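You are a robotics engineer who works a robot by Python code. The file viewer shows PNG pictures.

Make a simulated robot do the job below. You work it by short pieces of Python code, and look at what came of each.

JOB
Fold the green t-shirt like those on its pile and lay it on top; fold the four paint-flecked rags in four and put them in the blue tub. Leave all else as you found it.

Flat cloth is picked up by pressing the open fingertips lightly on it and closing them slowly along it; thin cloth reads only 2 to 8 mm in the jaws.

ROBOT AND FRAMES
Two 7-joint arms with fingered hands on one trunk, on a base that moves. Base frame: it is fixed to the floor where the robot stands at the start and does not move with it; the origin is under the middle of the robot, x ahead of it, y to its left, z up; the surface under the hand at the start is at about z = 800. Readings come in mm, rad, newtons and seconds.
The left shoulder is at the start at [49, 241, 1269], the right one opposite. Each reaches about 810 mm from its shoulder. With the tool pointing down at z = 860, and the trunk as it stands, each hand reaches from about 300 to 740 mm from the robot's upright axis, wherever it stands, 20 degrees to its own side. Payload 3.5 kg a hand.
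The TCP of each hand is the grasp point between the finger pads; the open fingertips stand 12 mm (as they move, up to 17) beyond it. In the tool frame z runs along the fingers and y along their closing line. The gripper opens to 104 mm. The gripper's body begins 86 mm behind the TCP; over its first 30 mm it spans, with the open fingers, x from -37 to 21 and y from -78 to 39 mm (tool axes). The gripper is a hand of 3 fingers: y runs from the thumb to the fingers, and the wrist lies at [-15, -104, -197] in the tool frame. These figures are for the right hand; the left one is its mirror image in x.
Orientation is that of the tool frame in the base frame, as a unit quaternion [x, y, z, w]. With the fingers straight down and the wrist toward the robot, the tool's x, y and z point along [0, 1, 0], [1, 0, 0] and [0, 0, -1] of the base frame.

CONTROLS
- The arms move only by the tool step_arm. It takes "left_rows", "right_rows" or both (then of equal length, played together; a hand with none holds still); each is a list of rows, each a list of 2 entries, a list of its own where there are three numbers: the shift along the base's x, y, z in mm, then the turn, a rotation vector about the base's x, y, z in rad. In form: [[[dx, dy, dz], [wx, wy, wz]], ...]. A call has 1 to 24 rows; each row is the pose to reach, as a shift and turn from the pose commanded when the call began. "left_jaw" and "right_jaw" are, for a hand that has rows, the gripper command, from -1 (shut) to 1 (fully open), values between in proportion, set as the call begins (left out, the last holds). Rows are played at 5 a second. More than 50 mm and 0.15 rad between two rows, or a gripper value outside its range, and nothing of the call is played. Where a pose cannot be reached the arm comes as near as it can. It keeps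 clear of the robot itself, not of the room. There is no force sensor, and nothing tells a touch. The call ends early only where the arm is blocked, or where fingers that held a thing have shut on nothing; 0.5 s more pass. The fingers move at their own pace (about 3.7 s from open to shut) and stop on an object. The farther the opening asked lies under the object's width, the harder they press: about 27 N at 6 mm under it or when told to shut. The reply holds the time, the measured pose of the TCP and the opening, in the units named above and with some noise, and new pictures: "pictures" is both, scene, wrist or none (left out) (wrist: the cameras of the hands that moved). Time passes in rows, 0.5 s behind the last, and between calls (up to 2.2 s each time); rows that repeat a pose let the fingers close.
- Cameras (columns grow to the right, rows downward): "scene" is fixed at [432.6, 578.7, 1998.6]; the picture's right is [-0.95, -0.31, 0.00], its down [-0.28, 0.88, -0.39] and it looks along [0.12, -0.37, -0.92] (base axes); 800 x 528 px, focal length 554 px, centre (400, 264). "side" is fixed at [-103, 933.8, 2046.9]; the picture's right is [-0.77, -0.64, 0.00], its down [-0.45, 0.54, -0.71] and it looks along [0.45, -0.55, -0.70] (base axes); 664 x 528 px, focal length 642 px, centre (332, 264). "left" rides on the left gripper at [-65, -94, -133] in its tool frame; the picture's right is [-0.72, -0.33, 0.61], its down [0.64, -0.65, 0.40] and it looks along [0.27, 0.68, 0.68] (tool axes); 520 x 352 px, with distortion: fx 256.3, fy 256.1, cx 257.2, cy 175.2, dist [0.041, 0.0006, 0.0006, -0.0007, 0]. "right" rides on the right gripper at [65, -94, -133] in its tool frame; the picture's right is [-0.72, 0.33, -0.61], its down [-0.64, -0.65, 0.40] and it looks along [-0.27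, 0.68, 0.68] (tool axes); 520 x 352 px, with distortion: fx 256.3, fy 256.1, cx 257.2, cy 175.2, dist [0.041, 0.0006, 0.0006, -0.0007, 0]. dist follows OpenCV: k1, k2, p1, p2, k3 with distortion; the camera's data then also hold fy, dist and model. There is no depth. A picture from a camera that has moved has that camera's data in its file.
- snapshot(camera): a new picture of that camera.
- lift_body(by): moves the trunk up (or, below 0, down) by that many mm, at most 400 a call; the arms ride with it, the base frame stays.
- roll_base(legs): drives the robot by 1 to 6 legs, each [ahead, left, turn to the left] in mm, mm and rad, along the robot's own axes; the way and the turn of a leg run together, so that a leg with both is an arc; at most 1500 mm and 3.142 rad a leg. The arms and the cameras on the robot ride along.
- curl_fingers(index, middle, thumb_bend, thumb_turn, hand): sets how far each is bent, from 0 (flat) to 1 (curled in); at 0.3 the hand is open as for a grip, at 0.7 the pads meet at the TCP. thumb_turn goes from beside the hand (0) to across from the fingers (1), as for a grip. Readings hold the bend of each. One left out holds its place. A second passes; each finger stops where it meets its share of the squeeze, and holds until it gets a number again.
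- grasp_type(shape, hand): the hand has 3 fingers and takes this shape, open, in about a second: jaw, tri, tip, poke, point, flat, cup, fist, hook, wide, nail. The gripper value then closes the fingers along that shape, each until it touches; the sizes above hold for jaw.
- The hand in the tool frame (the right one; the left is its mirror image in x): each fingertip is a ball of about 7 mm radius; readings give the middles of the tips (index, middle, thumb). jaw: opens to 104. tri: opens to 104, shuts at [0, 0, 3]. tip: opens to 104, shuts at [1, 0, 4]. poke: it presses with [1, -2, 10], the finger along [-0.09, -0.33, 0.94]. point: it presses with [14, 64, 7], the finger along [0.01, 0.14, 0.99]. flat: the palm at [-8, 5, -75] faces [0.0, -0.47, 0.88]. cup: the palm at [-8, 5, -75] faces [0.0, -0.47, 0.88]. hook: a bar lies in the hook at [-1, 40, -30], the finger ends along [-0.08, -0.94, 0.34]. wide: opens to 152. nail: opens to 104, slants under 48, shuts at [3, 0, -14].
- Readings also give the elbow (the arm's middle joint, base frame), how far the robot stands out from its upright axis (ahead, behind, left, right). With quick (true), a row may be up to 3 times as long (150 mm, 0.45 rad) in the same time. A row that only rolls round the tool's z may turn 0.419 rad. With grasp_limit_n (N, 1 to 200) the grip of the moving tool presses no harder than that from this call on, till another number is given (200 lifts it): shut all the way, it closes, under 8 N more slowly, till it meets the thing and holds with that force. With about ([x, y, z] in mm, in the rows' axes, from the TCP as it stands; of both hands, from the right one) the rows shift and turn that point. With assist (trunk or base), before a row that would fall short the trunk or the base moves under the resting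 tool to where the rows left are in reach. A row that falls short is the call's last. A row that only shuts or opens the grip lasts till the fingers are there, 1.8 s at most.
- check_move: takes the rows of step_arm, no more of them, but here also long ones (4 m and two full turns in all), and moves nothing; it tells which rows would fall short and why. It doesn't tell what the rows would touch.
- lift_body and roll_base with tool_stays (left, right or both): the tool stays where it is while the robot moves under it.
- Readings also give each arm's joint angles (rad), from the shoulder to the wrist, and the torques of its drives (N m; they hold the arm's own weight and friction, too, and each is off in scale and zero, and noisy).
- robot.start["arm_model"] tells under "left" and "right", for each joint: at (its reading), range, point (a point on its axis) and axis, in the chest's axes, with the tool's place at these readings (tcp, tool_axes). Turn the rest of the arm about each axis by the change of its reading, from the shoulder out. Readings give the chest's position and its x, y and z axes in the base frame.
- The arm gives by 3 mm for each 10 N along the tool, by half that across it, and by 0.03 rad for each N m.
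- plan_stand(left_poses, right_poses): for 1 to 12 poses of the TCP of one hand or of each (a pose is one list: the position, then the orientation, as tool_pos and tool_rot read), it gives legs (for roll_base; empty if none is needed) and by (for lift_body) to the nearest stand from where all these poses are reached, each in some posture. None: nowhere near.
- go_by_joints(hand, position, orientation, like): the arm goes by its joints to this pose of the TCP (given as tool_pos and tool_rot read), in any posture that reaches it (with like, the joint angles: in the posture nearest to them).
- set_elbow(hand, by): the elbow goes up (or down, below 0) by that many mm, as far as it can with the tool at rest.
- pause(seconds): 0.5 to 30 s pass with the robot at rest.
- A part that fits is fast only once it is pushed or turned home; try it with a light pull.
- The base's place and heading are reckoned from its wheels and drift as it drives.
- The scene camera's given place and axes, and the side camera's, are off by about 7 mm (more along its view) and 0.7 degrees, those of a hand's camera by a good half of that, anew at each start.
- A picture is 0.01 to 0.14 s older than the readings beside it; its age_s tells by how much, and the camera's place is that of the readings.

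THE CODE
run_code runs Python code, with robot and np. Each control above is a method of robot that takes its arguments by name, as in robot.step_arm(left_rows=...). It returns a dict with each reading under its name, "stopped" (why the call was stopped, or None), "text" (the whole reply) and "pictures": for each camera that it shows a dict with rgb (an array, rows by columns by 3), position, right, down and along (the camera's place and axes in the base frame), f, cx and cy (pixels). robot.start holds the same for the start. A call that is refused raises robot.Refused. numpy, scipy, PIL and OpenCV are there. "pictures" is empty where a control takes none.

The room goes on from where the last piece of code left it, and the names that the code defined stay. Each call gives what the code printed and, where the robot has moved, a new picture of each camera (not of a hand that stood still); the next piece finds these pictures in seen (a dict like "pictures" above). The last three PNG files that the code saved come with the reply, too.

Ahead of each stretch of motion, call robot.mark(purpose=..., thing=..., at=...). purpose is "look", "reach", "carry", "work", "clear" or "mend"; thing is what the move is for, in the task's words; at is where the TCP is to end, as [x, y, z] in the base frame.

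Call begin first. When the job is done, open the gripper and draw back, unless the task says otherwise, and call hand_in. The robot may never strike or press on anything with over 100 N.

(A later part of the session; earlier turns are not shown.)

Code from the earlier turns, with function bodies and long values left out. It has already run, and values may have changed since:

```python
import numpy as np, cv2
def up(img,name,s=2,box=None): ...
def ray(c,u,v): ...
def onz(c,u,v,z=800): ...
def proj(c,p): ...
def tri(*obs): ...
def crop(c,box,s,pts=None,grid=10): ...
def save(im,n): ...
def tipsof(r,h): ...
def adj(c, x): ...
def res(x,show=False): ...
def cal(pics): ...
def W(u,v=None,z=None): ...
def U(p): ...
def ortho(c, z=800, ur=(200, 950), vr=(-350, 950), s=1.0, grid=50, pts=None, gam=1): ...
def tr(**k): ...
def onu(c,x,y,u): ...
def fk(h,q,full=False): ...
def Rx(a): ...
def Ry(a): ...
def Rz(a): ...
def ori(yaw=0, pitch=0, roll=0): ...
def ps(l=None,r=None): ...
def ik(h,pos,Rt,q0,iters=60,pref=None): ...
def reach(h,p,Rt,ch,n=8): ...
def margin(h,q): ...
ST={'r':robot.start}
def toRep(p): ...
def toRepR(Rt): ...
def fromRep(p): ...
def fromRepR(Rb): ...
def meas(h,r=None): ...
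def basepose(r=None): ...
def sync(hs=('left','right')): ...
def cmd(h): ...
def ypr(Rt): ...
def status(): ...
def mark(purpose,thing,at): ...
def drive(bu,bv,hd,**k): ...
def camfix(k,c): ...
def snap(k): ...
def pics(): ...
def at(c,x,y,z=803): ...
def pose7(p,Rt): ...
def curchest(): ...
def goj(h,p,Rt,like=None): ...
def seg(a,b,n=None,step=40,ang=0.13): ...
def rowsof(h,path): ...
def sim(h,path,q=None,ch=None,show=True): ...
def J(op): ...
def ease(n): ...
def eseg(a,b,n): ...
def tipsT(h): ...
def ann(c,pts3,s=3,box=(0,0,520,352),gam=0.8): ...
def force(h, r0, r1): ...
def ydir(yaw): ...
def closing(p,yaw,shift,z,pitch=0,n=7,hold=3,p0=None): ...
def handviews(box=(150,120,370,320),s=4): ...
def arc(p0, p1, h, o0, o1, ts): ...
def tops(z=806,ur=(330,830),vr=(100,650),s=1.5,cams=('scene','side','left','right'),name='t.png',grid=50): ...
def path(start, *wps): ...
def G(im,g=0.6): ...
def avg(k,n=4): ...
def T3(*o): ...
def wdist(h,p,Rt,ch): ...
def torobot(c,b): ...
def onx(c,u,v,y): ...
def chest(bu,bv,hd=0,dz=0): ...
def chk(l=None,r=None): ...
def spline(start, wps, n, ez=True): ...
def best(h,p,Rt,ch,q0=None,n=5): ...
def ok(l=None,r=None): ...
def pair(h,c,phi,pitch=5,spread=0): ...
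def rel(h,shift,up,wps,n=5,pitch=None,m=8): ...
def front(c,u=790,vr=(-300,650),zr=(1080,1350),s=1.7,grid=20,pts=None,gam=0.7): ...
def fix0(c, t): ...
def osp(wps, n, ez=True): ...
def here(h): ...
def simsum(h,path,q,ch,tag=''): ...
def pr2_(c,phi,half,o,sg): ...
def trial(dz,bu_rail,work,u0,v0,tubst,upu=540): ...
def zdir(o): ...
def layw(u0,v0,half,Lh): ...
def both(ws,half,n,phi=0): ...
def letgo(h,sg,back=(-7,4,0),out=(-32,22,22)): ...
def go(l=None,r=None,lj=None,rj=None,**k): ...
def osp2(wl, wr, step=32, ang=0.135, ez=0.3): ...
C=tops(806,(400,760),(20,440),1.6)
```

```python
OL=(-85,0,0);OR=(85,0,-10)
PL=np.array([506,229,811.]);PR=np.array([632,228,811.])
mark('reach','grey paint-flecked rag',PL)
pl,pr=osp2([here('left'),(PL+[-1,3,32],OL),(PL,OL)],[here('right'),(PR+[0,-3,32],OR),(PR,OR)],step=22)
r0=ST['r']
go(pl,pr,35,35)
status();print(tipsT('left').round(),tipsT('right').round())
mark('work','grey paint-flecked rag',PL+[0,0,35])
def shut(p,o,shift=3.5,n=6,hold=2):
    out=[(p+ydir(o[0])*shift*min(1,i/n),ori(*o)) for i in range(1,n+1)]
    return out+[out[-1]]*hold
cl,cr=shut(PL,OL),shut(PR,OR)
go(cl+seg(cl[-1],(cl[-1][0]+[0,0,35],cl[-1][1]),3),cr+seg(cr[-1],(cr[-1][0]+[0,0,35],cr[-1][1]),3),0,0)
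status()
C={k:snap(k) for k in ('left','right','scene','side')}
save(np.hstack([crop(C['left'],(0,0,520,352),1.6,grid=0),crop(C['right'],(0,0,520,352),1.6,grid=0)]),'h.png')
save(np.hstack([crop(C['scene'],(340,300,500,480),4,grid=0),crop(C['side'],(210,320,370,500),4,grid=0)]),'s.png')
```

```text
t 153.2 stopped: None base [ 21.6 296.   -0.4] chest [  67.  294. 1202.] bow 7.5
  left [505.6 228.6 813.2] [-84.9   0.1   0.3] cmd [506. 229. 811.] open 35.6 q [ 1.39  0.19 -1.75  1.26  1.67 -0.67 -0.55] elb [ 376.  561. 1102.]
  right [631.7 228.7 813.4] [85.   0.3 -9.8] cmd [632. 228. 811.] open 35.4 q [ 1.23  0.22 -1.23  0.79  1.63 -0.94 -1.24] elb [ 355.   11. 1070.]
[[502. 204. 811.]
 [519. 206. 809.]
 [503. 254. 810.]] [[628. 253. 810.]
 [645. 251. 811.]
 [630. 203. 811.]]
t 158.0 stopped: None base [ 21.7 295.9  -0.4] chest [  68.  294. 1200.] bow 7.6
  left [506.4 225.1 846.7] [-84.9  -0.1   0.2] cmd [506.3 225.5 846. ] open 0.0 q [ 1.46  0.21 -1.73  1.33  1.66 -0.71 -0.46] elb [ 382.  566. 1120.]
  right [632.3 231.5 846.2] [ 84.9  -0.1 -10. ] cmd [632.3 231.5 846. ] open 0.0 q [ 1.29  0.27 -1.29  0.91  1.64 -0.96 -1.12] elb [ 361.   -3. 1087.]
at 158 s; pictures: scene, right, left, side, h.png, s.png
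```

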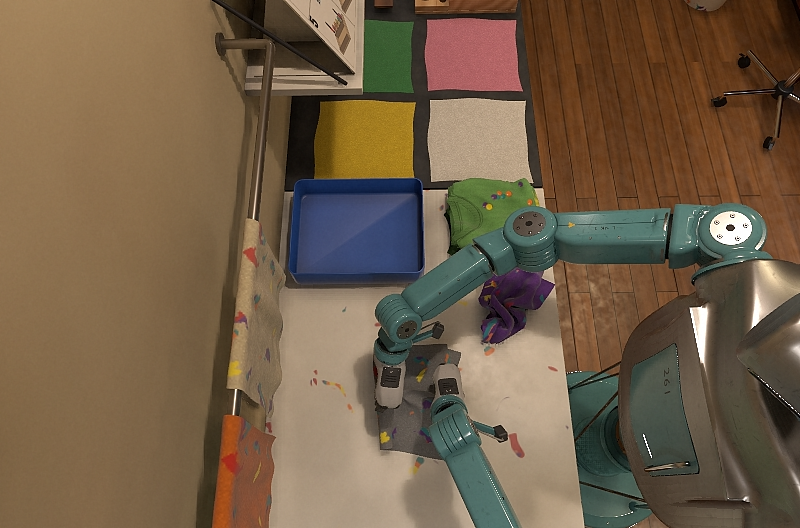

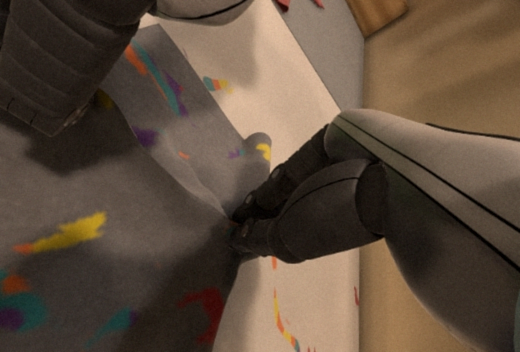

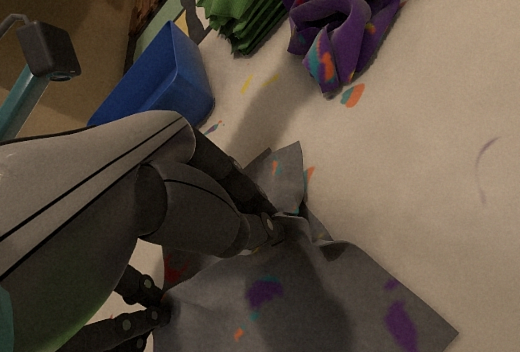

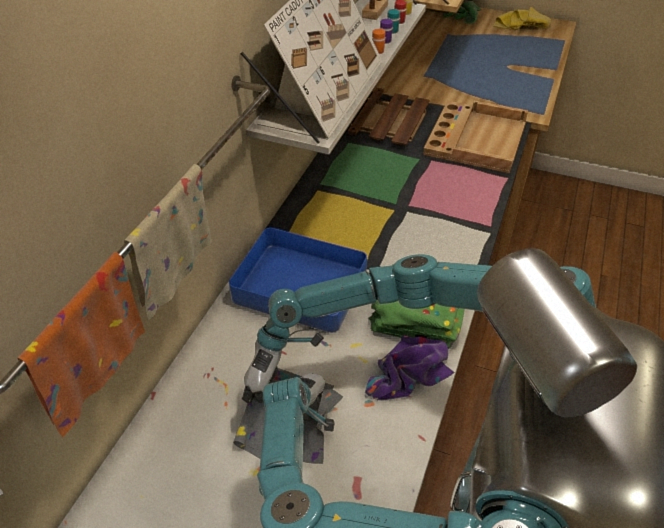

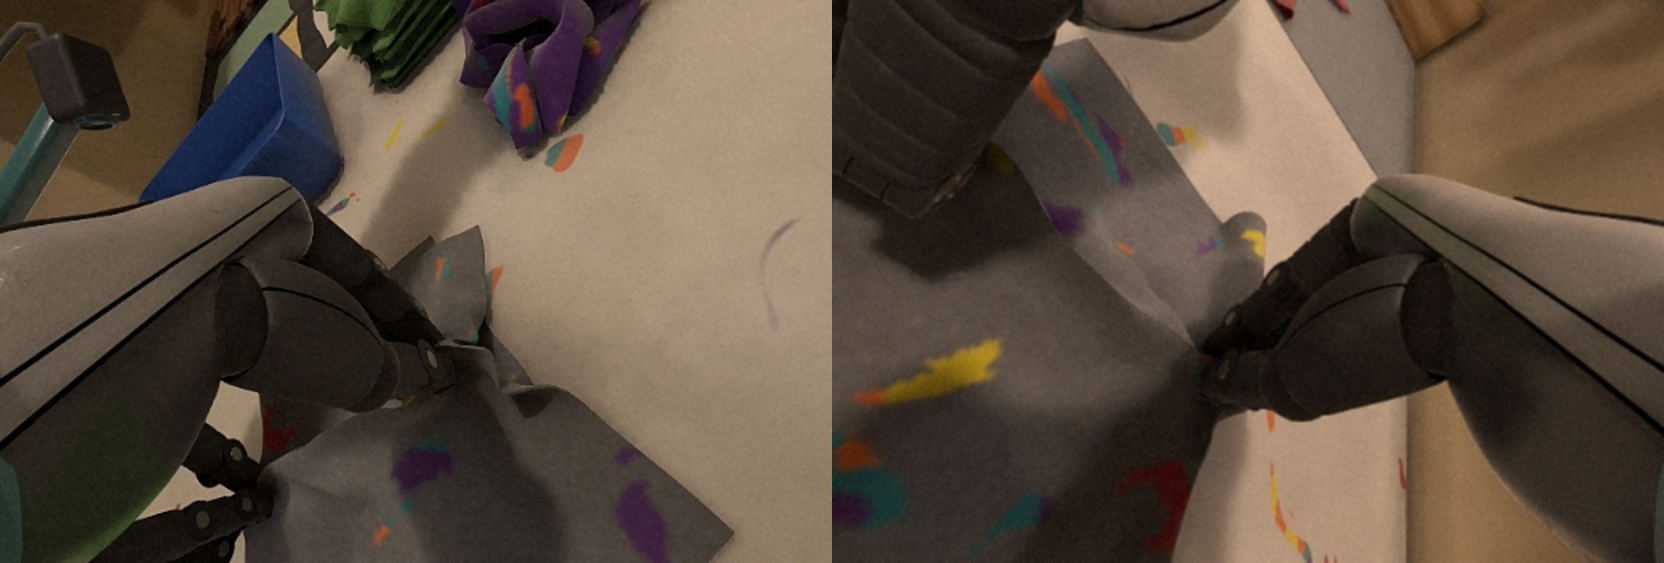

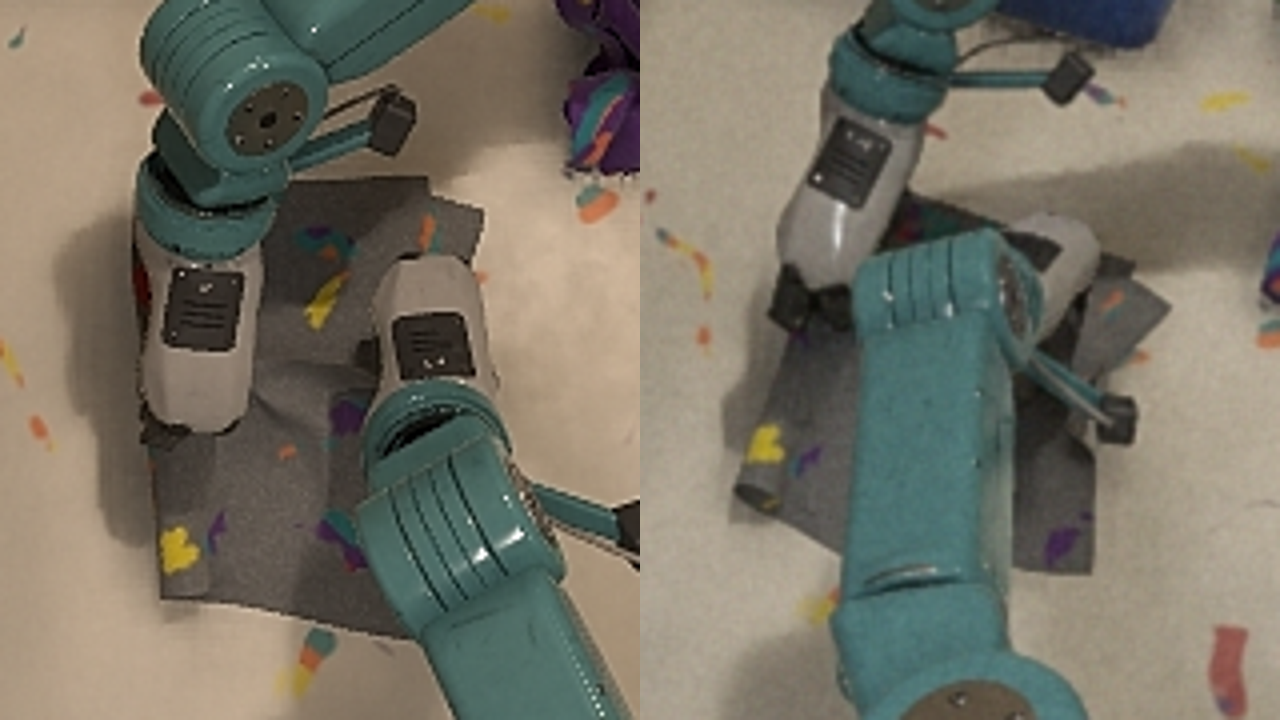

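```python
status()
C=tops(803,(400,760),(20,440),1.6)
L=avg('left',4)
save(G(crop(L,(200,120,480,352),4.5,grid=20),0.6),'h.png')
```

```text
t 158.0 stopped: None base [ 21.7 295.9  -0.4] chest [  68.  294. 1200.] bow 7.6
  left [506.4 225.1 846.7] [-84.9  -0.1   0.2] cmd [506.3 225.5 846. ] open 0.0 q [ 1.46  0.21 -1.73  1.33  1.66 -0.71 -0.46] elb [ 382.  566. 1120.]
  right [632.3 231.5 846.2] [ 84.9  -0.1 -10. ] cmd [632.3 231.5 846. ] open 0.0 q [ 1.29  0.27 -1.29  0.91  1.64 -0.96 -1.12] elb [ 361.   -3. 1087.]
at 158 s; pictures: t.png, h.png
```

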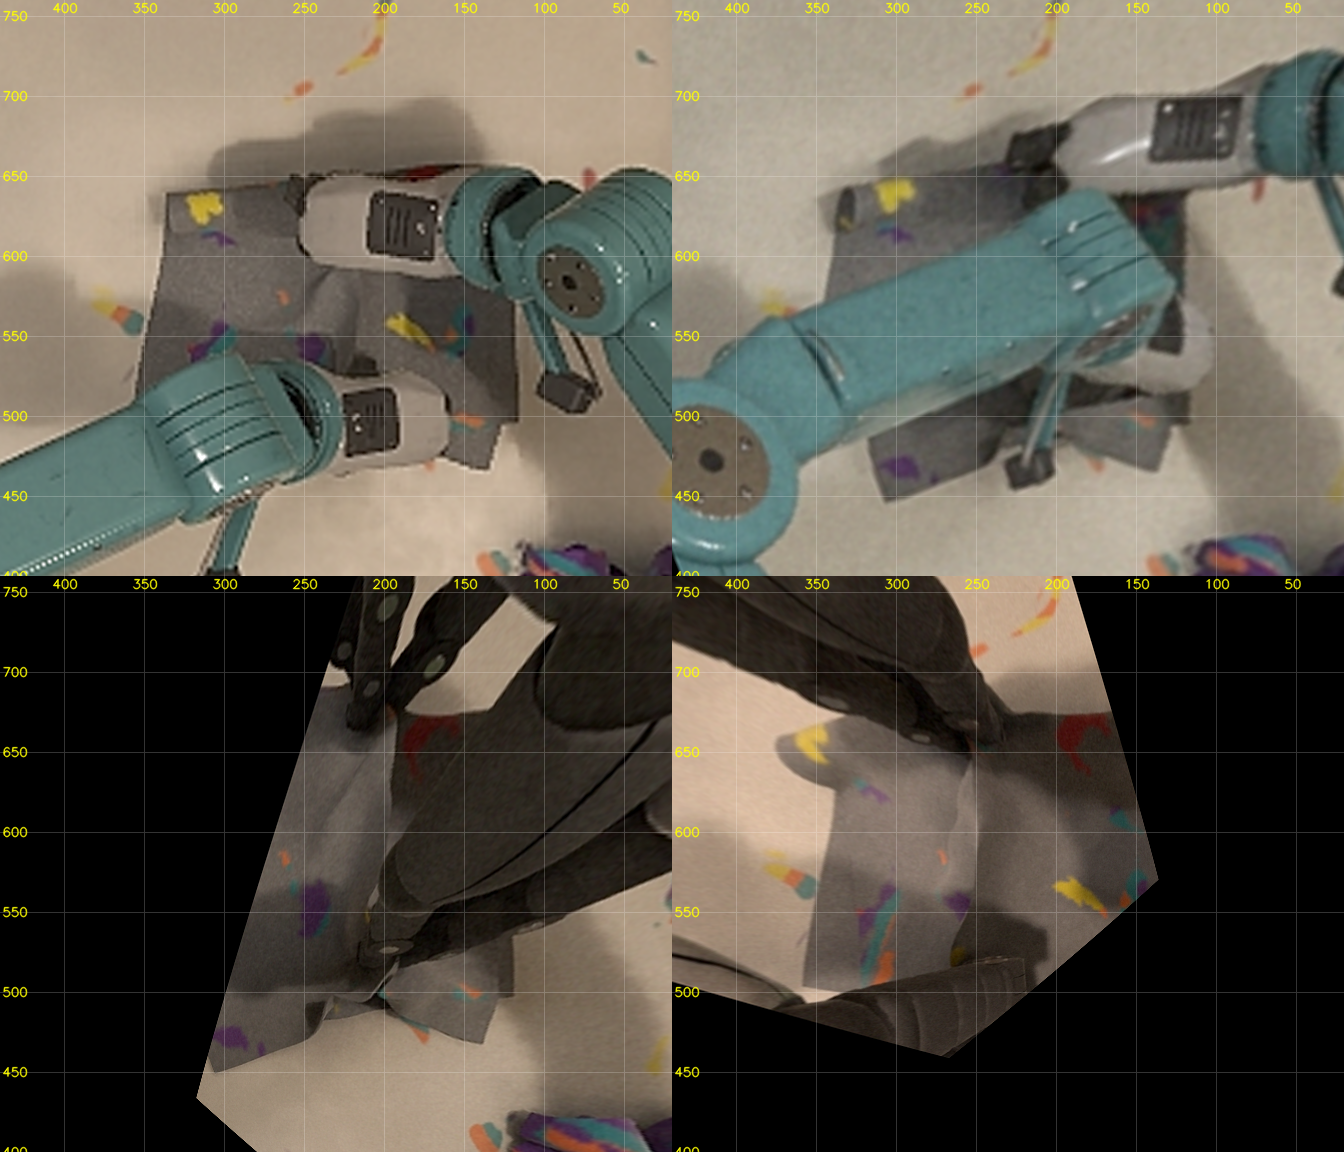

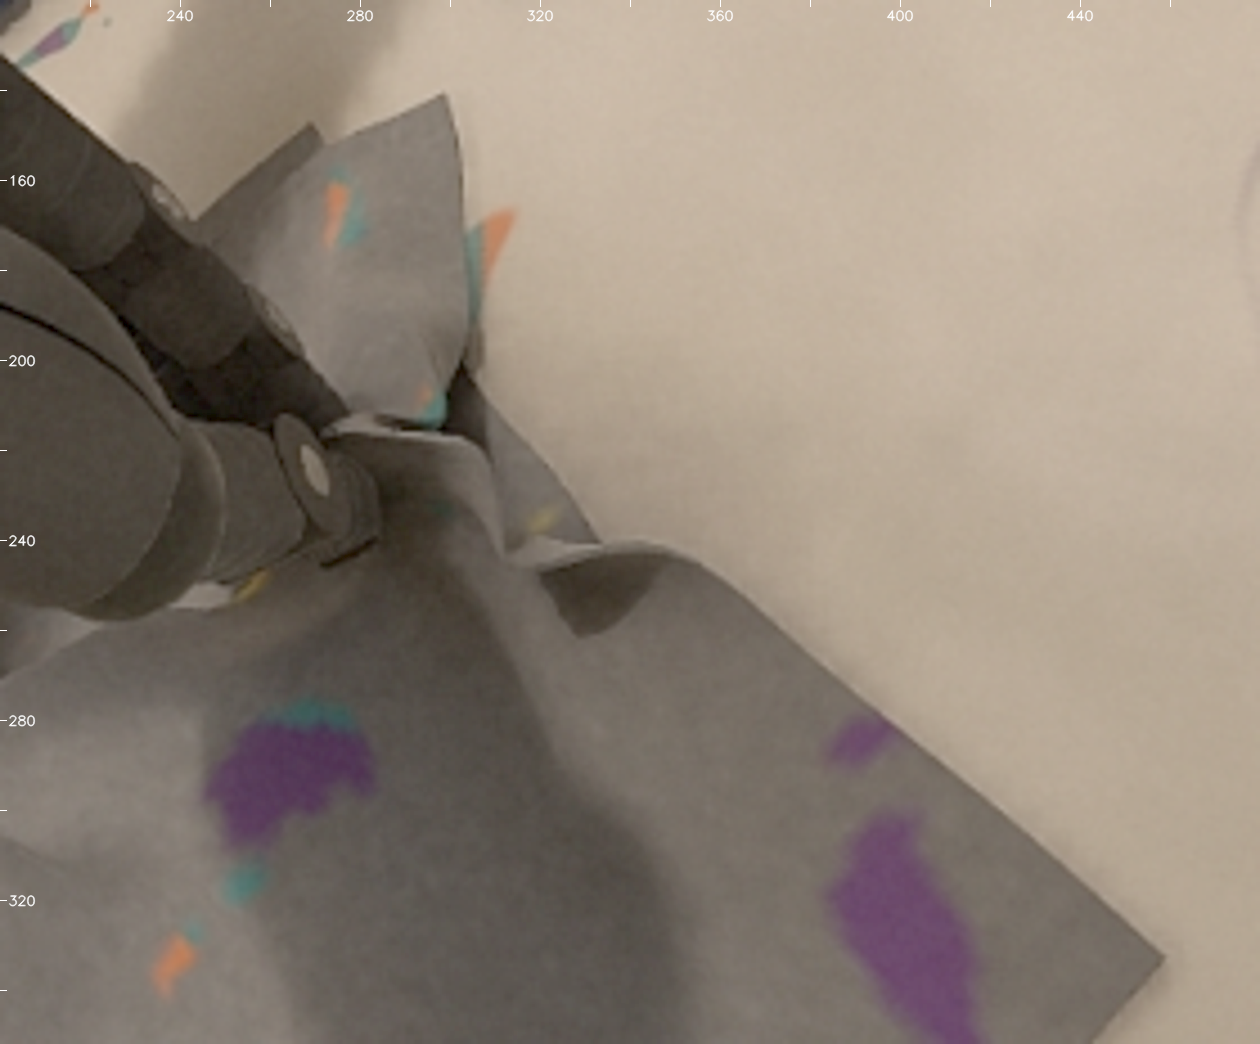

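```python
pL=cmd('left')[0];pR=cmd('right')[0]
aL=np.array([pL[0]+5,pL[1],812.5]);aR=np.array([pR[0]+14,pR[1],812.5])
mark('mend','grey paint-flecked rag',aL)
go(eseg(cmd('left'),(aL,ori(*OL)),4),eseg(cmd('right'),(aR,ori(*OR)),4))
bl=[(aL-ydir(OL[0])*5*min(1,i/8),ori(*OL)) for i in range(1,12)]
br=[(aR-ydir(OR[0])*5*min(1,i/8),ori(*OR)) for i in range(1,12)]
go(bl,br,66,66)
status();print(tipsT('left').round(),tipsT('right').round())
C=tops(805,(400,760),(20,440),1.6)
```

```text
t 162.7 stopped: None base [ 21.7 295.9  -0.4] chest [  67.  294. 1201.] bow 7.5
  left [510.6 230.3 813.3] [-84.9   0.    0.2] cmd [510.9 230.5 812.5] open 65.4 q [ 1.39  0.19 -1.74  1.24  1.69 -0.68 -0.57] elb [ 376.  561. 1101.]
  right [645.4 226.  812.9] [ 84.9   0.  -10. ] cmd [645.9 226.5 812.5] open 63.4 q [ 1.26  0.15 -1.24  0.63  1.68 -0.96 -1.34] elb [ 362.   31. 1078.]
[[508. 190. 810.]
 [525. 191. 810.]
 [508. 271. 811.]] [[643. 265. 809.]
 [660. 265. 811.]
 [643. 186. 810.]]
at 163 s; pictures: scene, right, left, side, t.png
```

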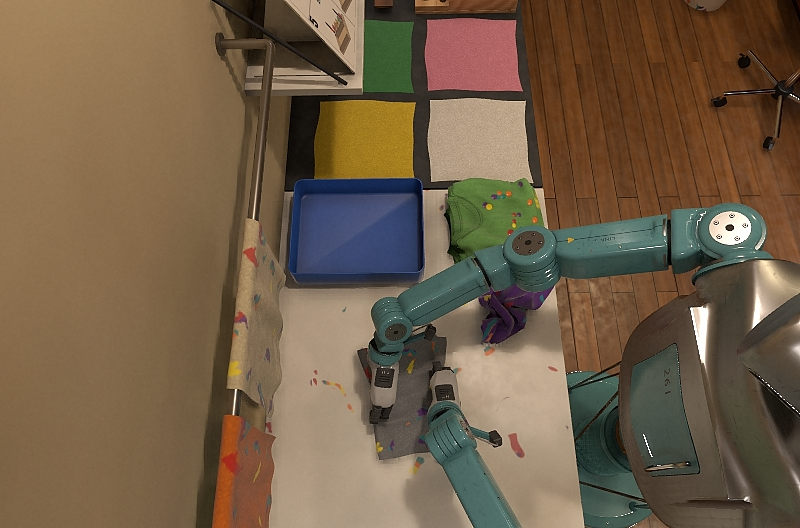

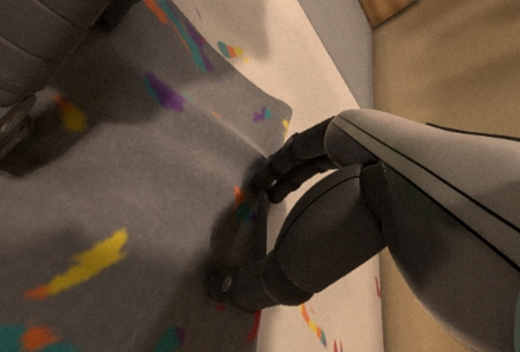

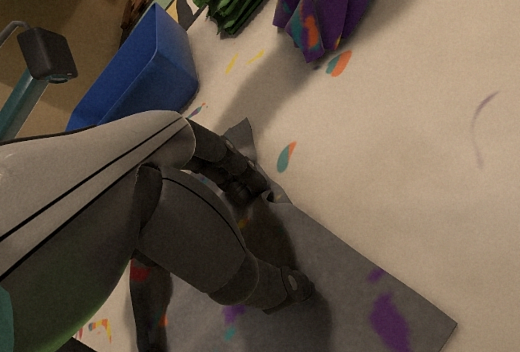

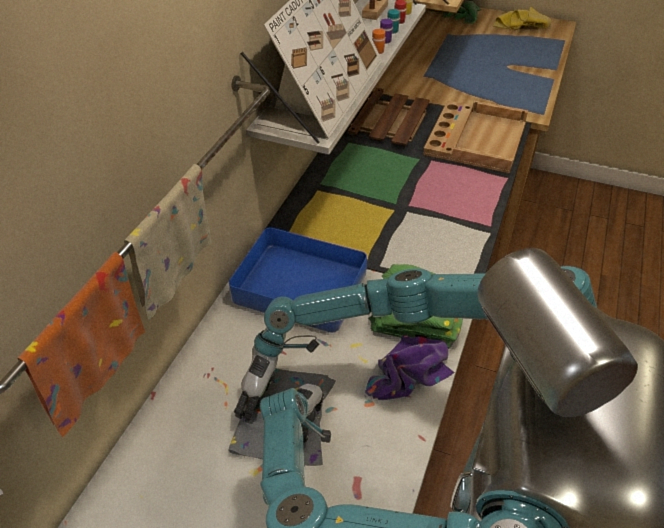

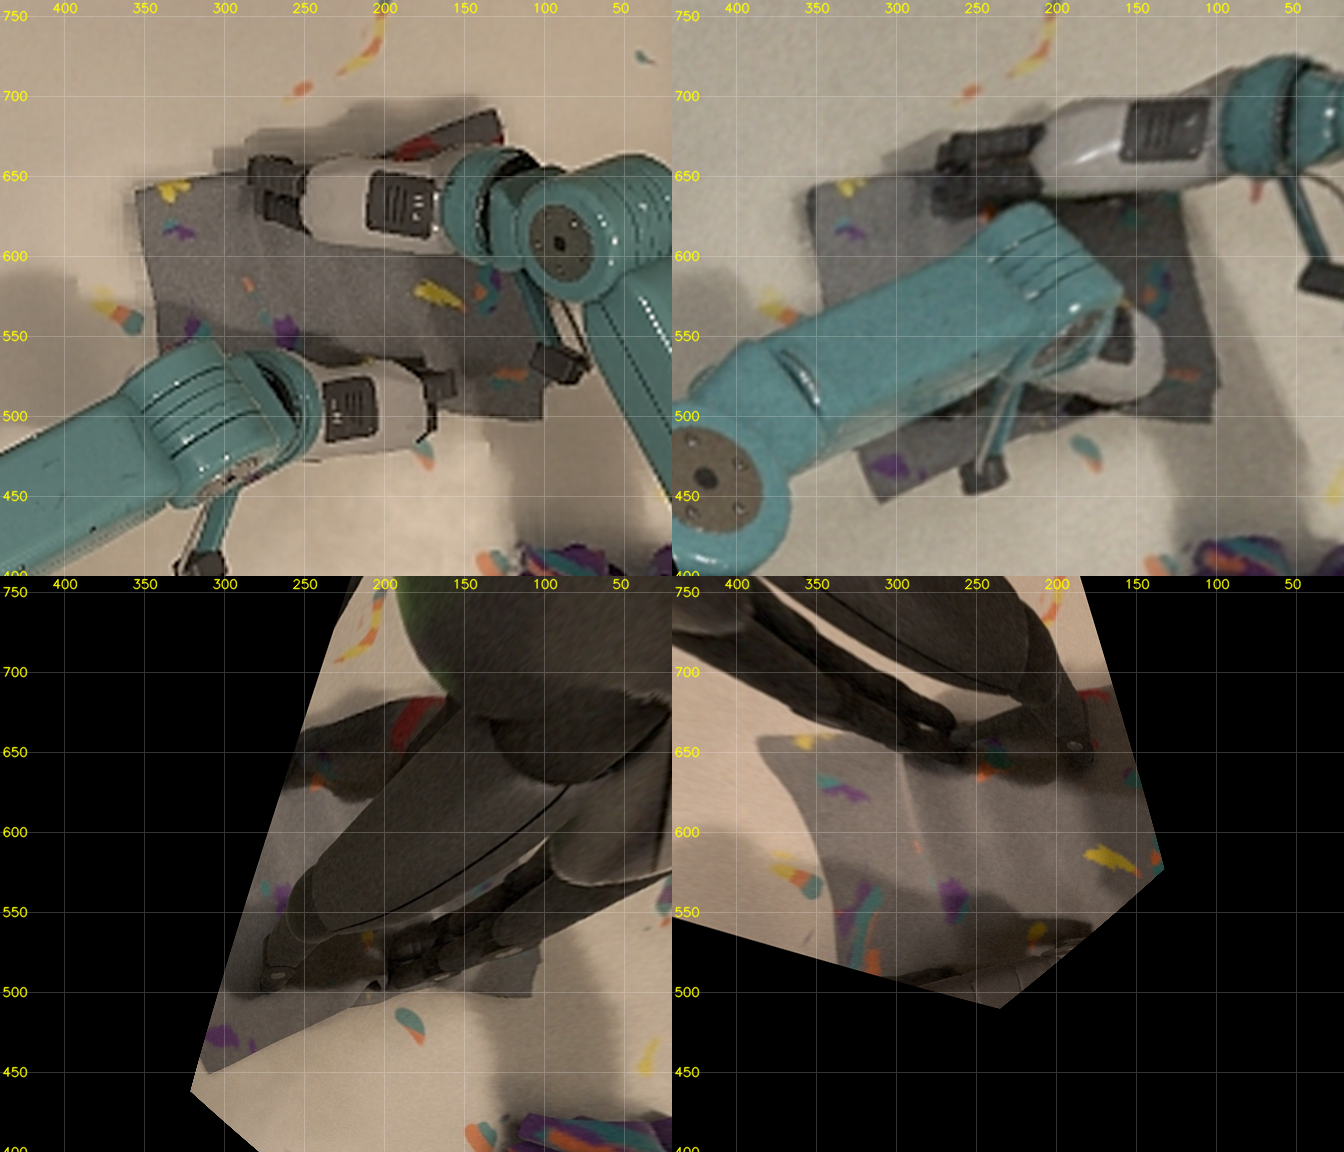

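```python
mark('clear','grey paint-flecked rag',(470,330,885))
pL=cmd('left')[0];pR=cmd('right')[0]
pl,pr=osp2([here('left'),(pL+[0,3,30],OL),([478,320,885],(-60,0,0))],[here('right'),(pR+[0,-3,30],OR),([560,120,885],(55,0,0))])
print(len(pl),ok(pl,pr))
go(pl,pr,32,32)
status()
C=tops(805,(400,760),(20,440),1.6)
```

```text
7 True
t 164.7 stopped: None base [ 21.7 295.9  -0.4] chest [  67.  294. 1202.] bow 7.5
  left [477.9 320.1 885.4] [-60.2  -0.2   0.2] cmd [478. 320. 885.] open 31.8 q [ 1.59  0.58 -1.84  1.89  1.08 -0.7   0.48] elb [ 357.  673. 1164.]
  right [559.5 120.1 885.2] [54.8 -0.   0.1] cmd [560. 120. 885.] open 31.5 q [ 1.25  0.8  -1.31  1.61  1.41 -0.88 -0.25] elb [ 293. -146. 1107.]
at 165 s; pictures: scene, right, left, side, t.png
```

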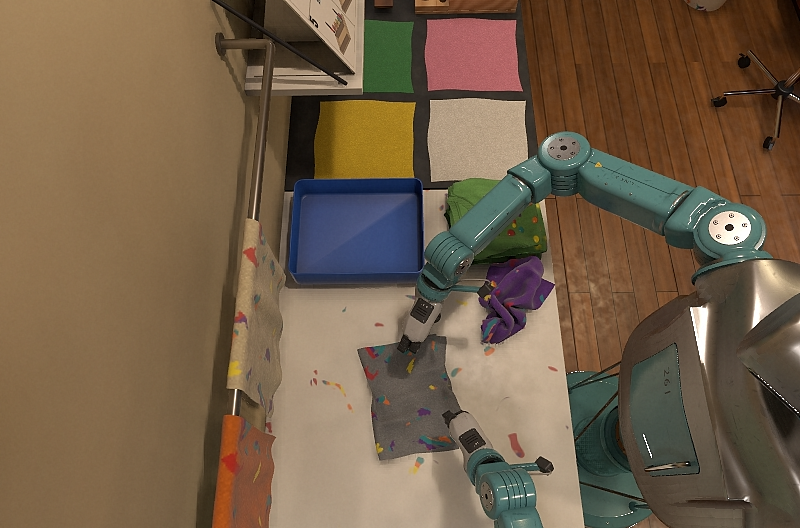

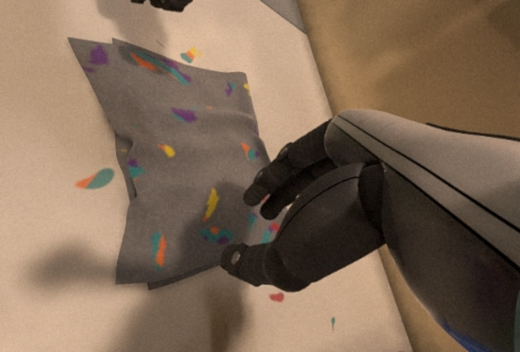

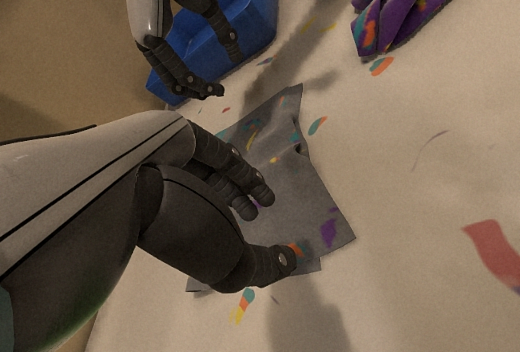

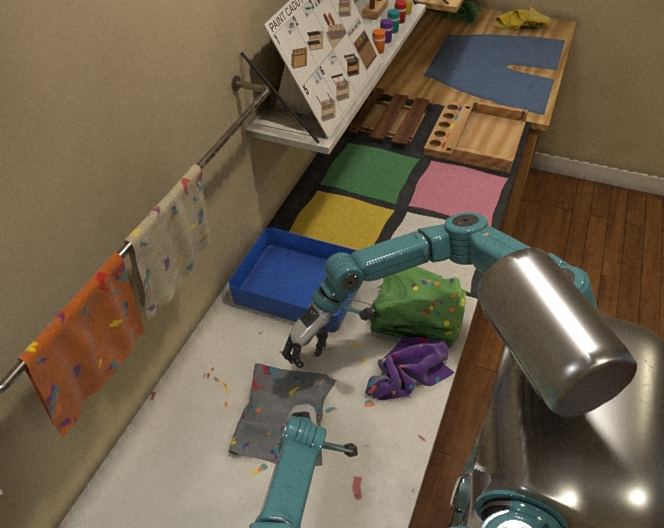

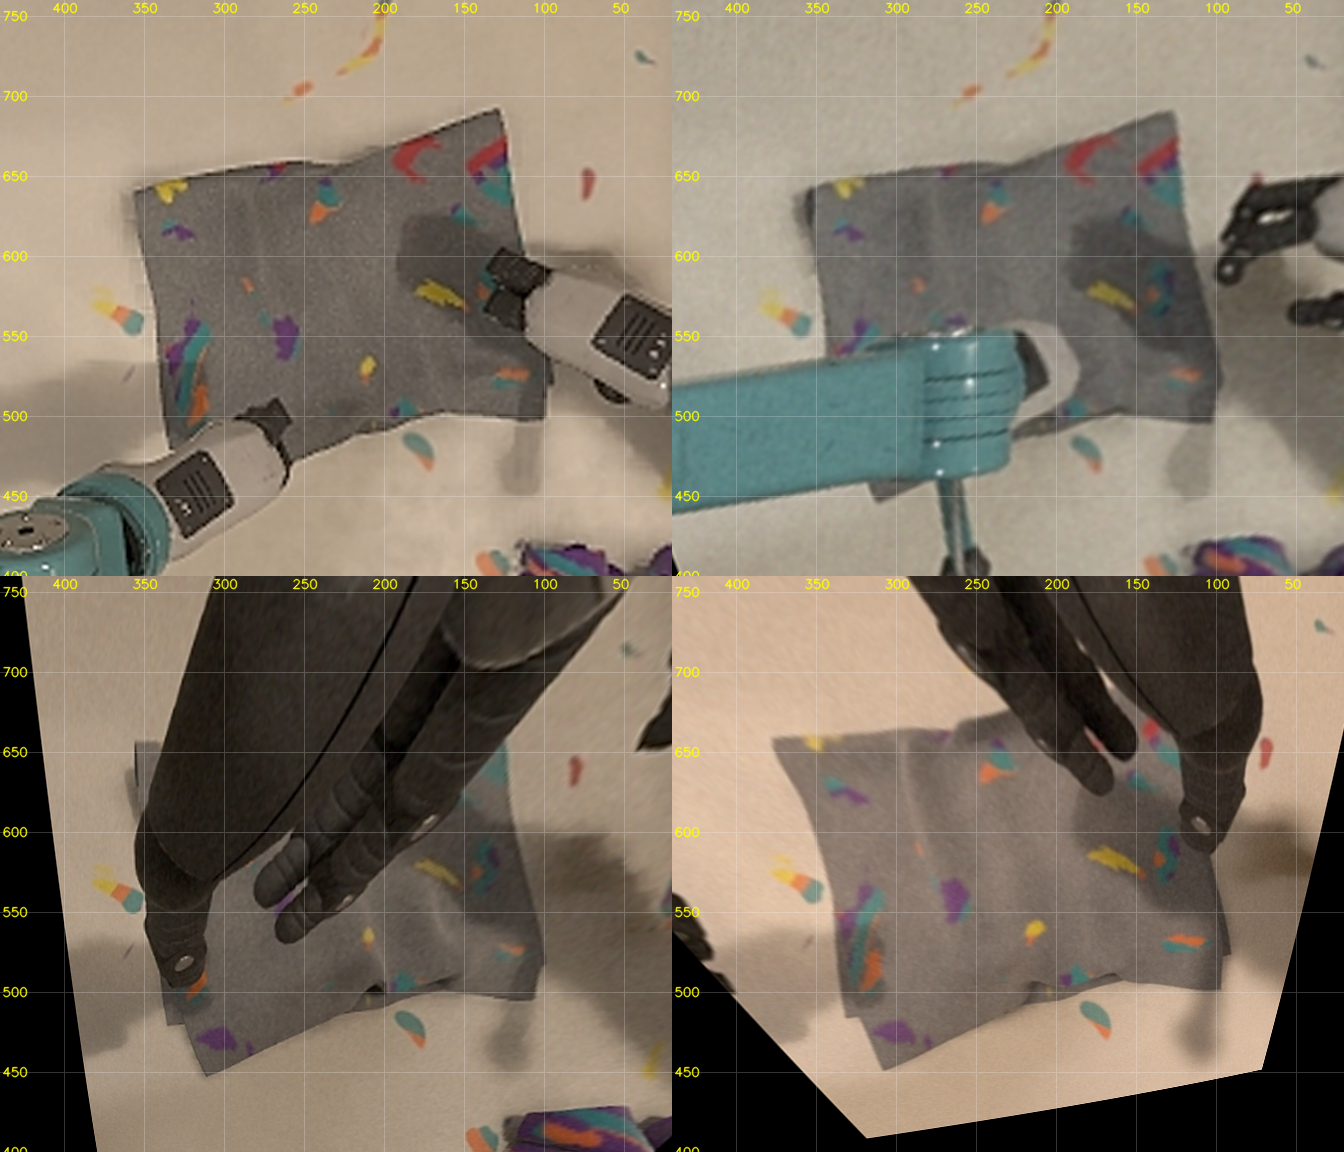

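```python
cL=np.array([448,310,811.]);cR=np.array([497,102,811.])
OL=(-30,0,0);OR=(46,0,0)
PL=cL+ydir(OL[0])*23;PR=cR+ydir(OR[0])*23
mark('mend','grey paint-flecked rag',PL)
pl,pr=osp2([here('left'),(PL+[0,1,28],OL),(PL,OL)],[here('right'),(PR+[2,0,28],OR),(PR,OR)],step=22)
print(len(pl),ok(pl,pr))
go(pl,pr,22,22)
status();print(tipsT('left').round(),tipsT('right').round())
cl,cr=shut(PL,OL,2.5,5,2),shut(PR,OR,2.5,5,2)
ax=ydir(9)
go(cl+seg(cl[-1],(cl[-1][0]+ax*12+[0,3,35],cl[-1][1]),3),cr+seg(cr[-1],(cr[-1][0]+ax*12+[0,-1,35],cr[-1][1]),3),0,0)
status()
C=tops(805,(400,760),(20,440),1.6)
```

```text
7 True
t 166.5 stopped: None base [ 21.7 295.9  -0.4] chest [  67.  294. 1201.] bow 7.5
  left [468.6 298.3 812.6] [-30.    0.3   0.4] cmd [467.9 298.5 811. ] open 21.1 q [ 1.31  0.43 -1.77  1.88  0.47 -1.07  1.26] elb [ 353.  632. 1083.]
  right [513.4 118.6 813.2] [45.9  0.3  0.1] cmd [513.  118.5 811. ] open 21.8 q [ 1.09  0.87 -1.39  1.77  1.05 -0.72  0.14] elb [ 263. -162. 1079.]
[[481. 285. 809.]
 [489. 299. 809.]
 [452. 308. 809.]] [[521. 135. 810.]
 [533. 123. 810.]
 [500. 105. 810.]]
t 170.5 stopped: None base [ 21.7 295.9  -0.4] chest [  67.  294. 1202.] bow 7.5
  left [481.7 302.3 846.2] [-30.  -0.   0.] cmd [481.9 302.1 846. ] open 0.0 q [ 1.39  0.45 -1.75  1.9   0.59 -1.08  1.22] elb [ 360.  637. 1108.]
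  right [526.3 121.1 845.9] [46.  -0.   0.1] cmd [526.6 121.2 846. ] open 0.0 q [ 1.16  0.87 -1.36  1.77  1.12 -0.79  0.12] elb [ 272. -160. 1092.]
at 170 s; pictures: scene, right, left, side, t.png
```

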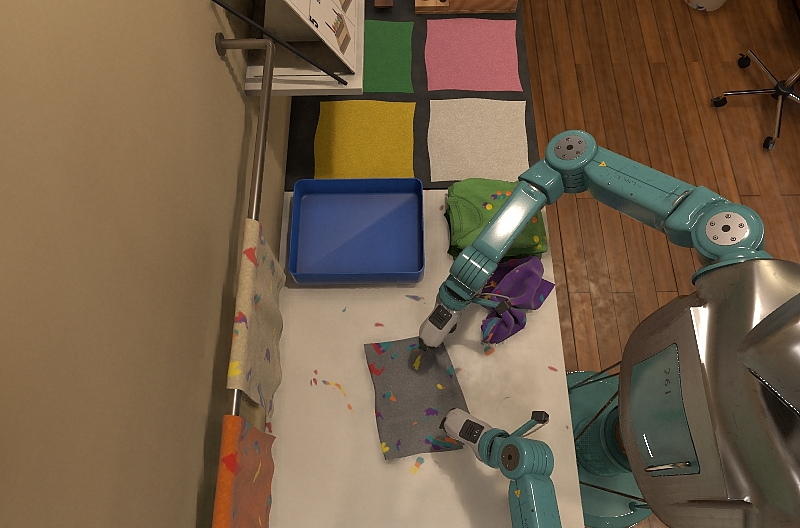

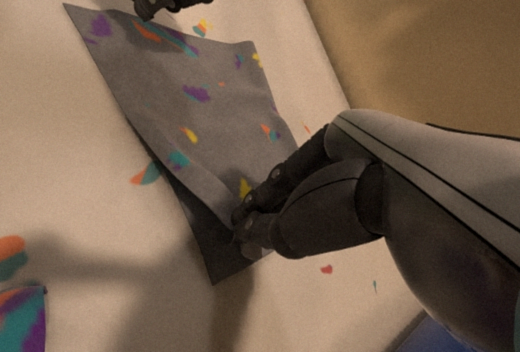

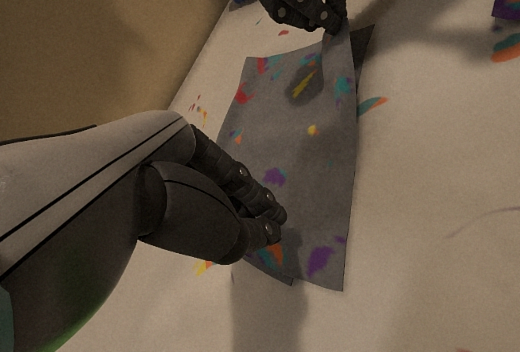

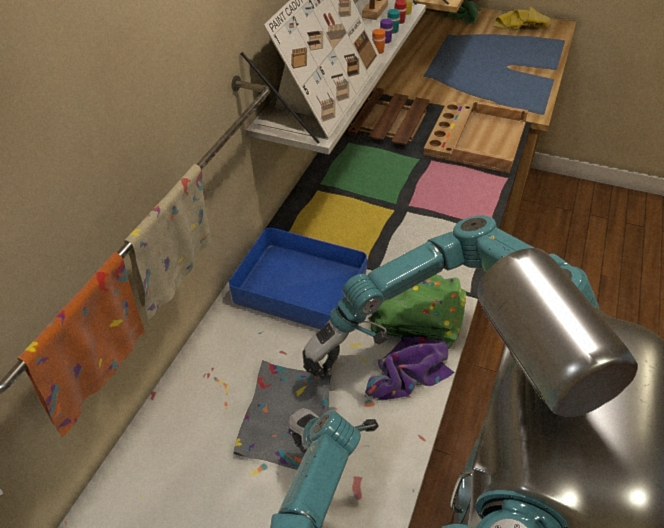

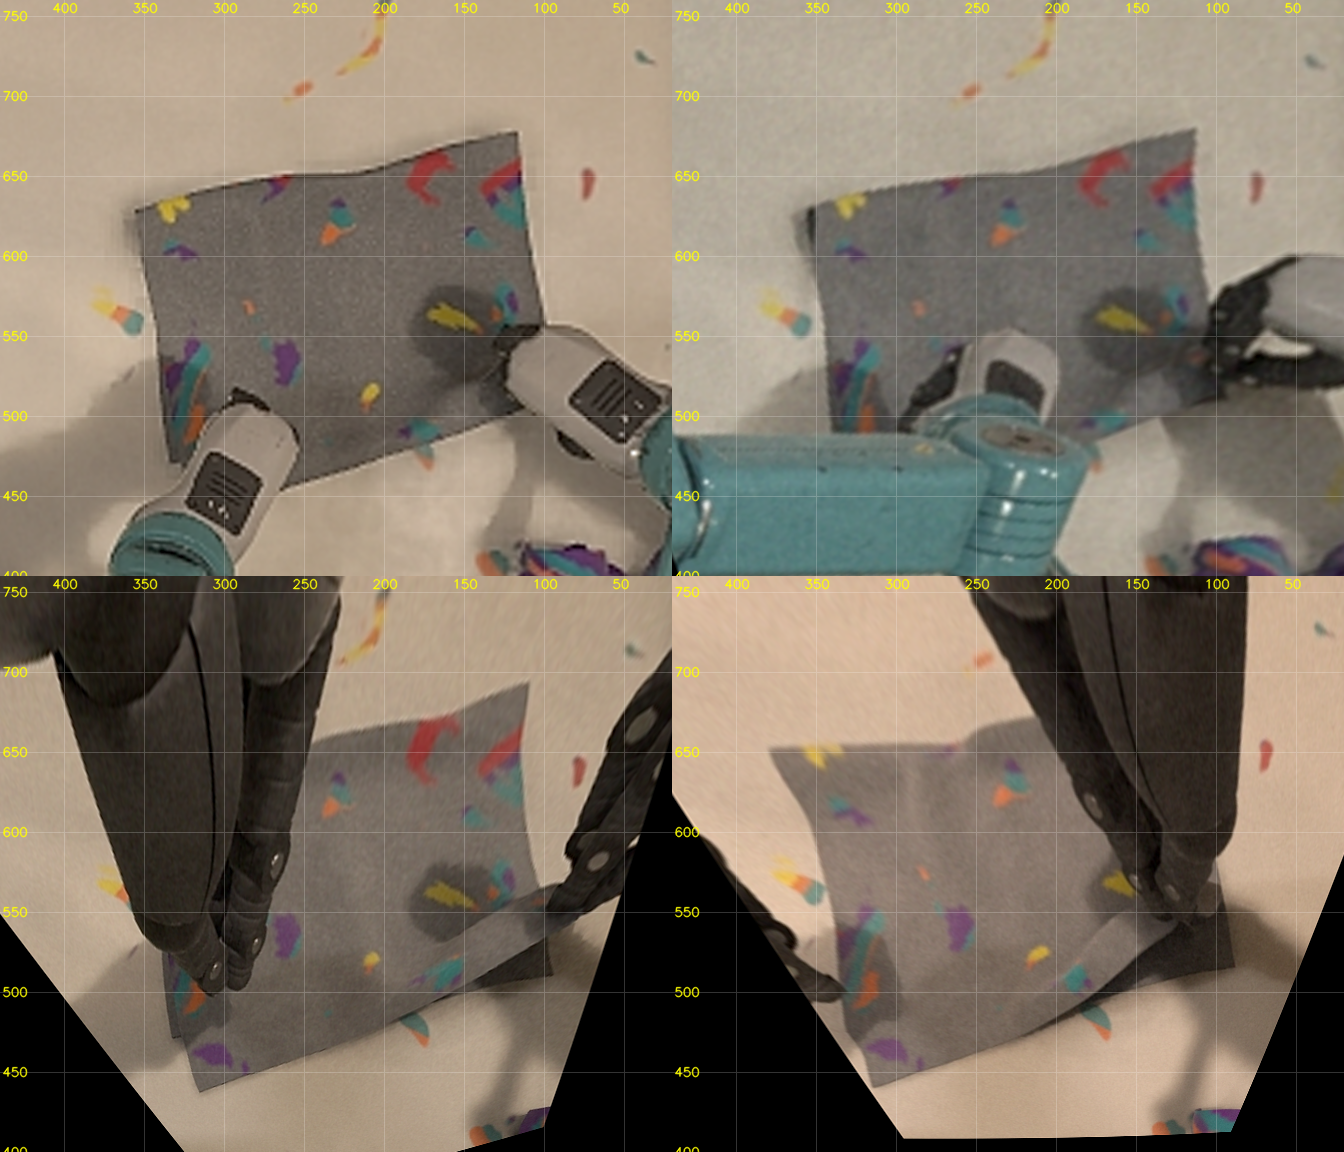

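```python
cL=np.array([438,315,810.]);OL=(-32,3.5,0)
PL=cL+ydir(OL[0])*27
mark('mend','grey paint-flecked rag',PL)
pl=path(cmd('left'),(PL+[2,0,24],ori(*OL),4),(PL+[0,0,8],ori(*OL),2),(PL,ori(*OL),2))
go(pl,None,33)
status();print(tipsT('left').round(1))
cl=shut(PL,OL,3.5,6,2)
go(cl+seg(cl[-1],(cl[-1][0]+ax*12+[0,3,36],cl[-1][1]),3),None,0)
status()
C=tops(805,(400,760),(20,440),1.6)
```

```text
t 172.4 stopped: None base [ 21.6 296.   -0.4] chest [  67.  294. 1202.] bow 7.5
  left [460.6 300.4 813.6] [-32.2   3.5   0. ] cmd [460.9 300.7 810. ] open 30.9 q [ 1.28  0.47 -1.78  1.93  0.38 -1.04  1.27] elb [ 346.  644. 1078.]
  right [525.8 121.2 846.6] [46.  -0.   0.1] cmd [526.6 121.2 846. ] open 0.0 q [ 1.16  0.87 -1.36  1.77  1.12 -0.79  0.12] elb [ 272. -160. 1092.]
[[476.6 283.3 811.2]
 [486.5 297.2 810.6]
 [440.6 313.8 809. ]]
t 177.0 stopped: None base [ 21.7 295.9  -0.4] chest [  68.  294. 1202.] bow 7.5
  left [475.8 303.  845.9] [-32.2   3.3   0. ] cmd [475.7 303.7 846. ] open 0.0 q [ 1.36  0.49 -1.76  1.96  0.48 -1.05  1.23] elb [ 353.  648. 1102.]
  right [526.3 121.1 846.1] [46.  -0.   0.1] cmd [526.6 121.2 846. ] open 0.0 q [ 1.16  0.87 -1.36  1.77  1.12 -0.79  0.12] elb [ 272. -160. 1092.]
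at 178 s; pictures: scene, left, side, t.png
```

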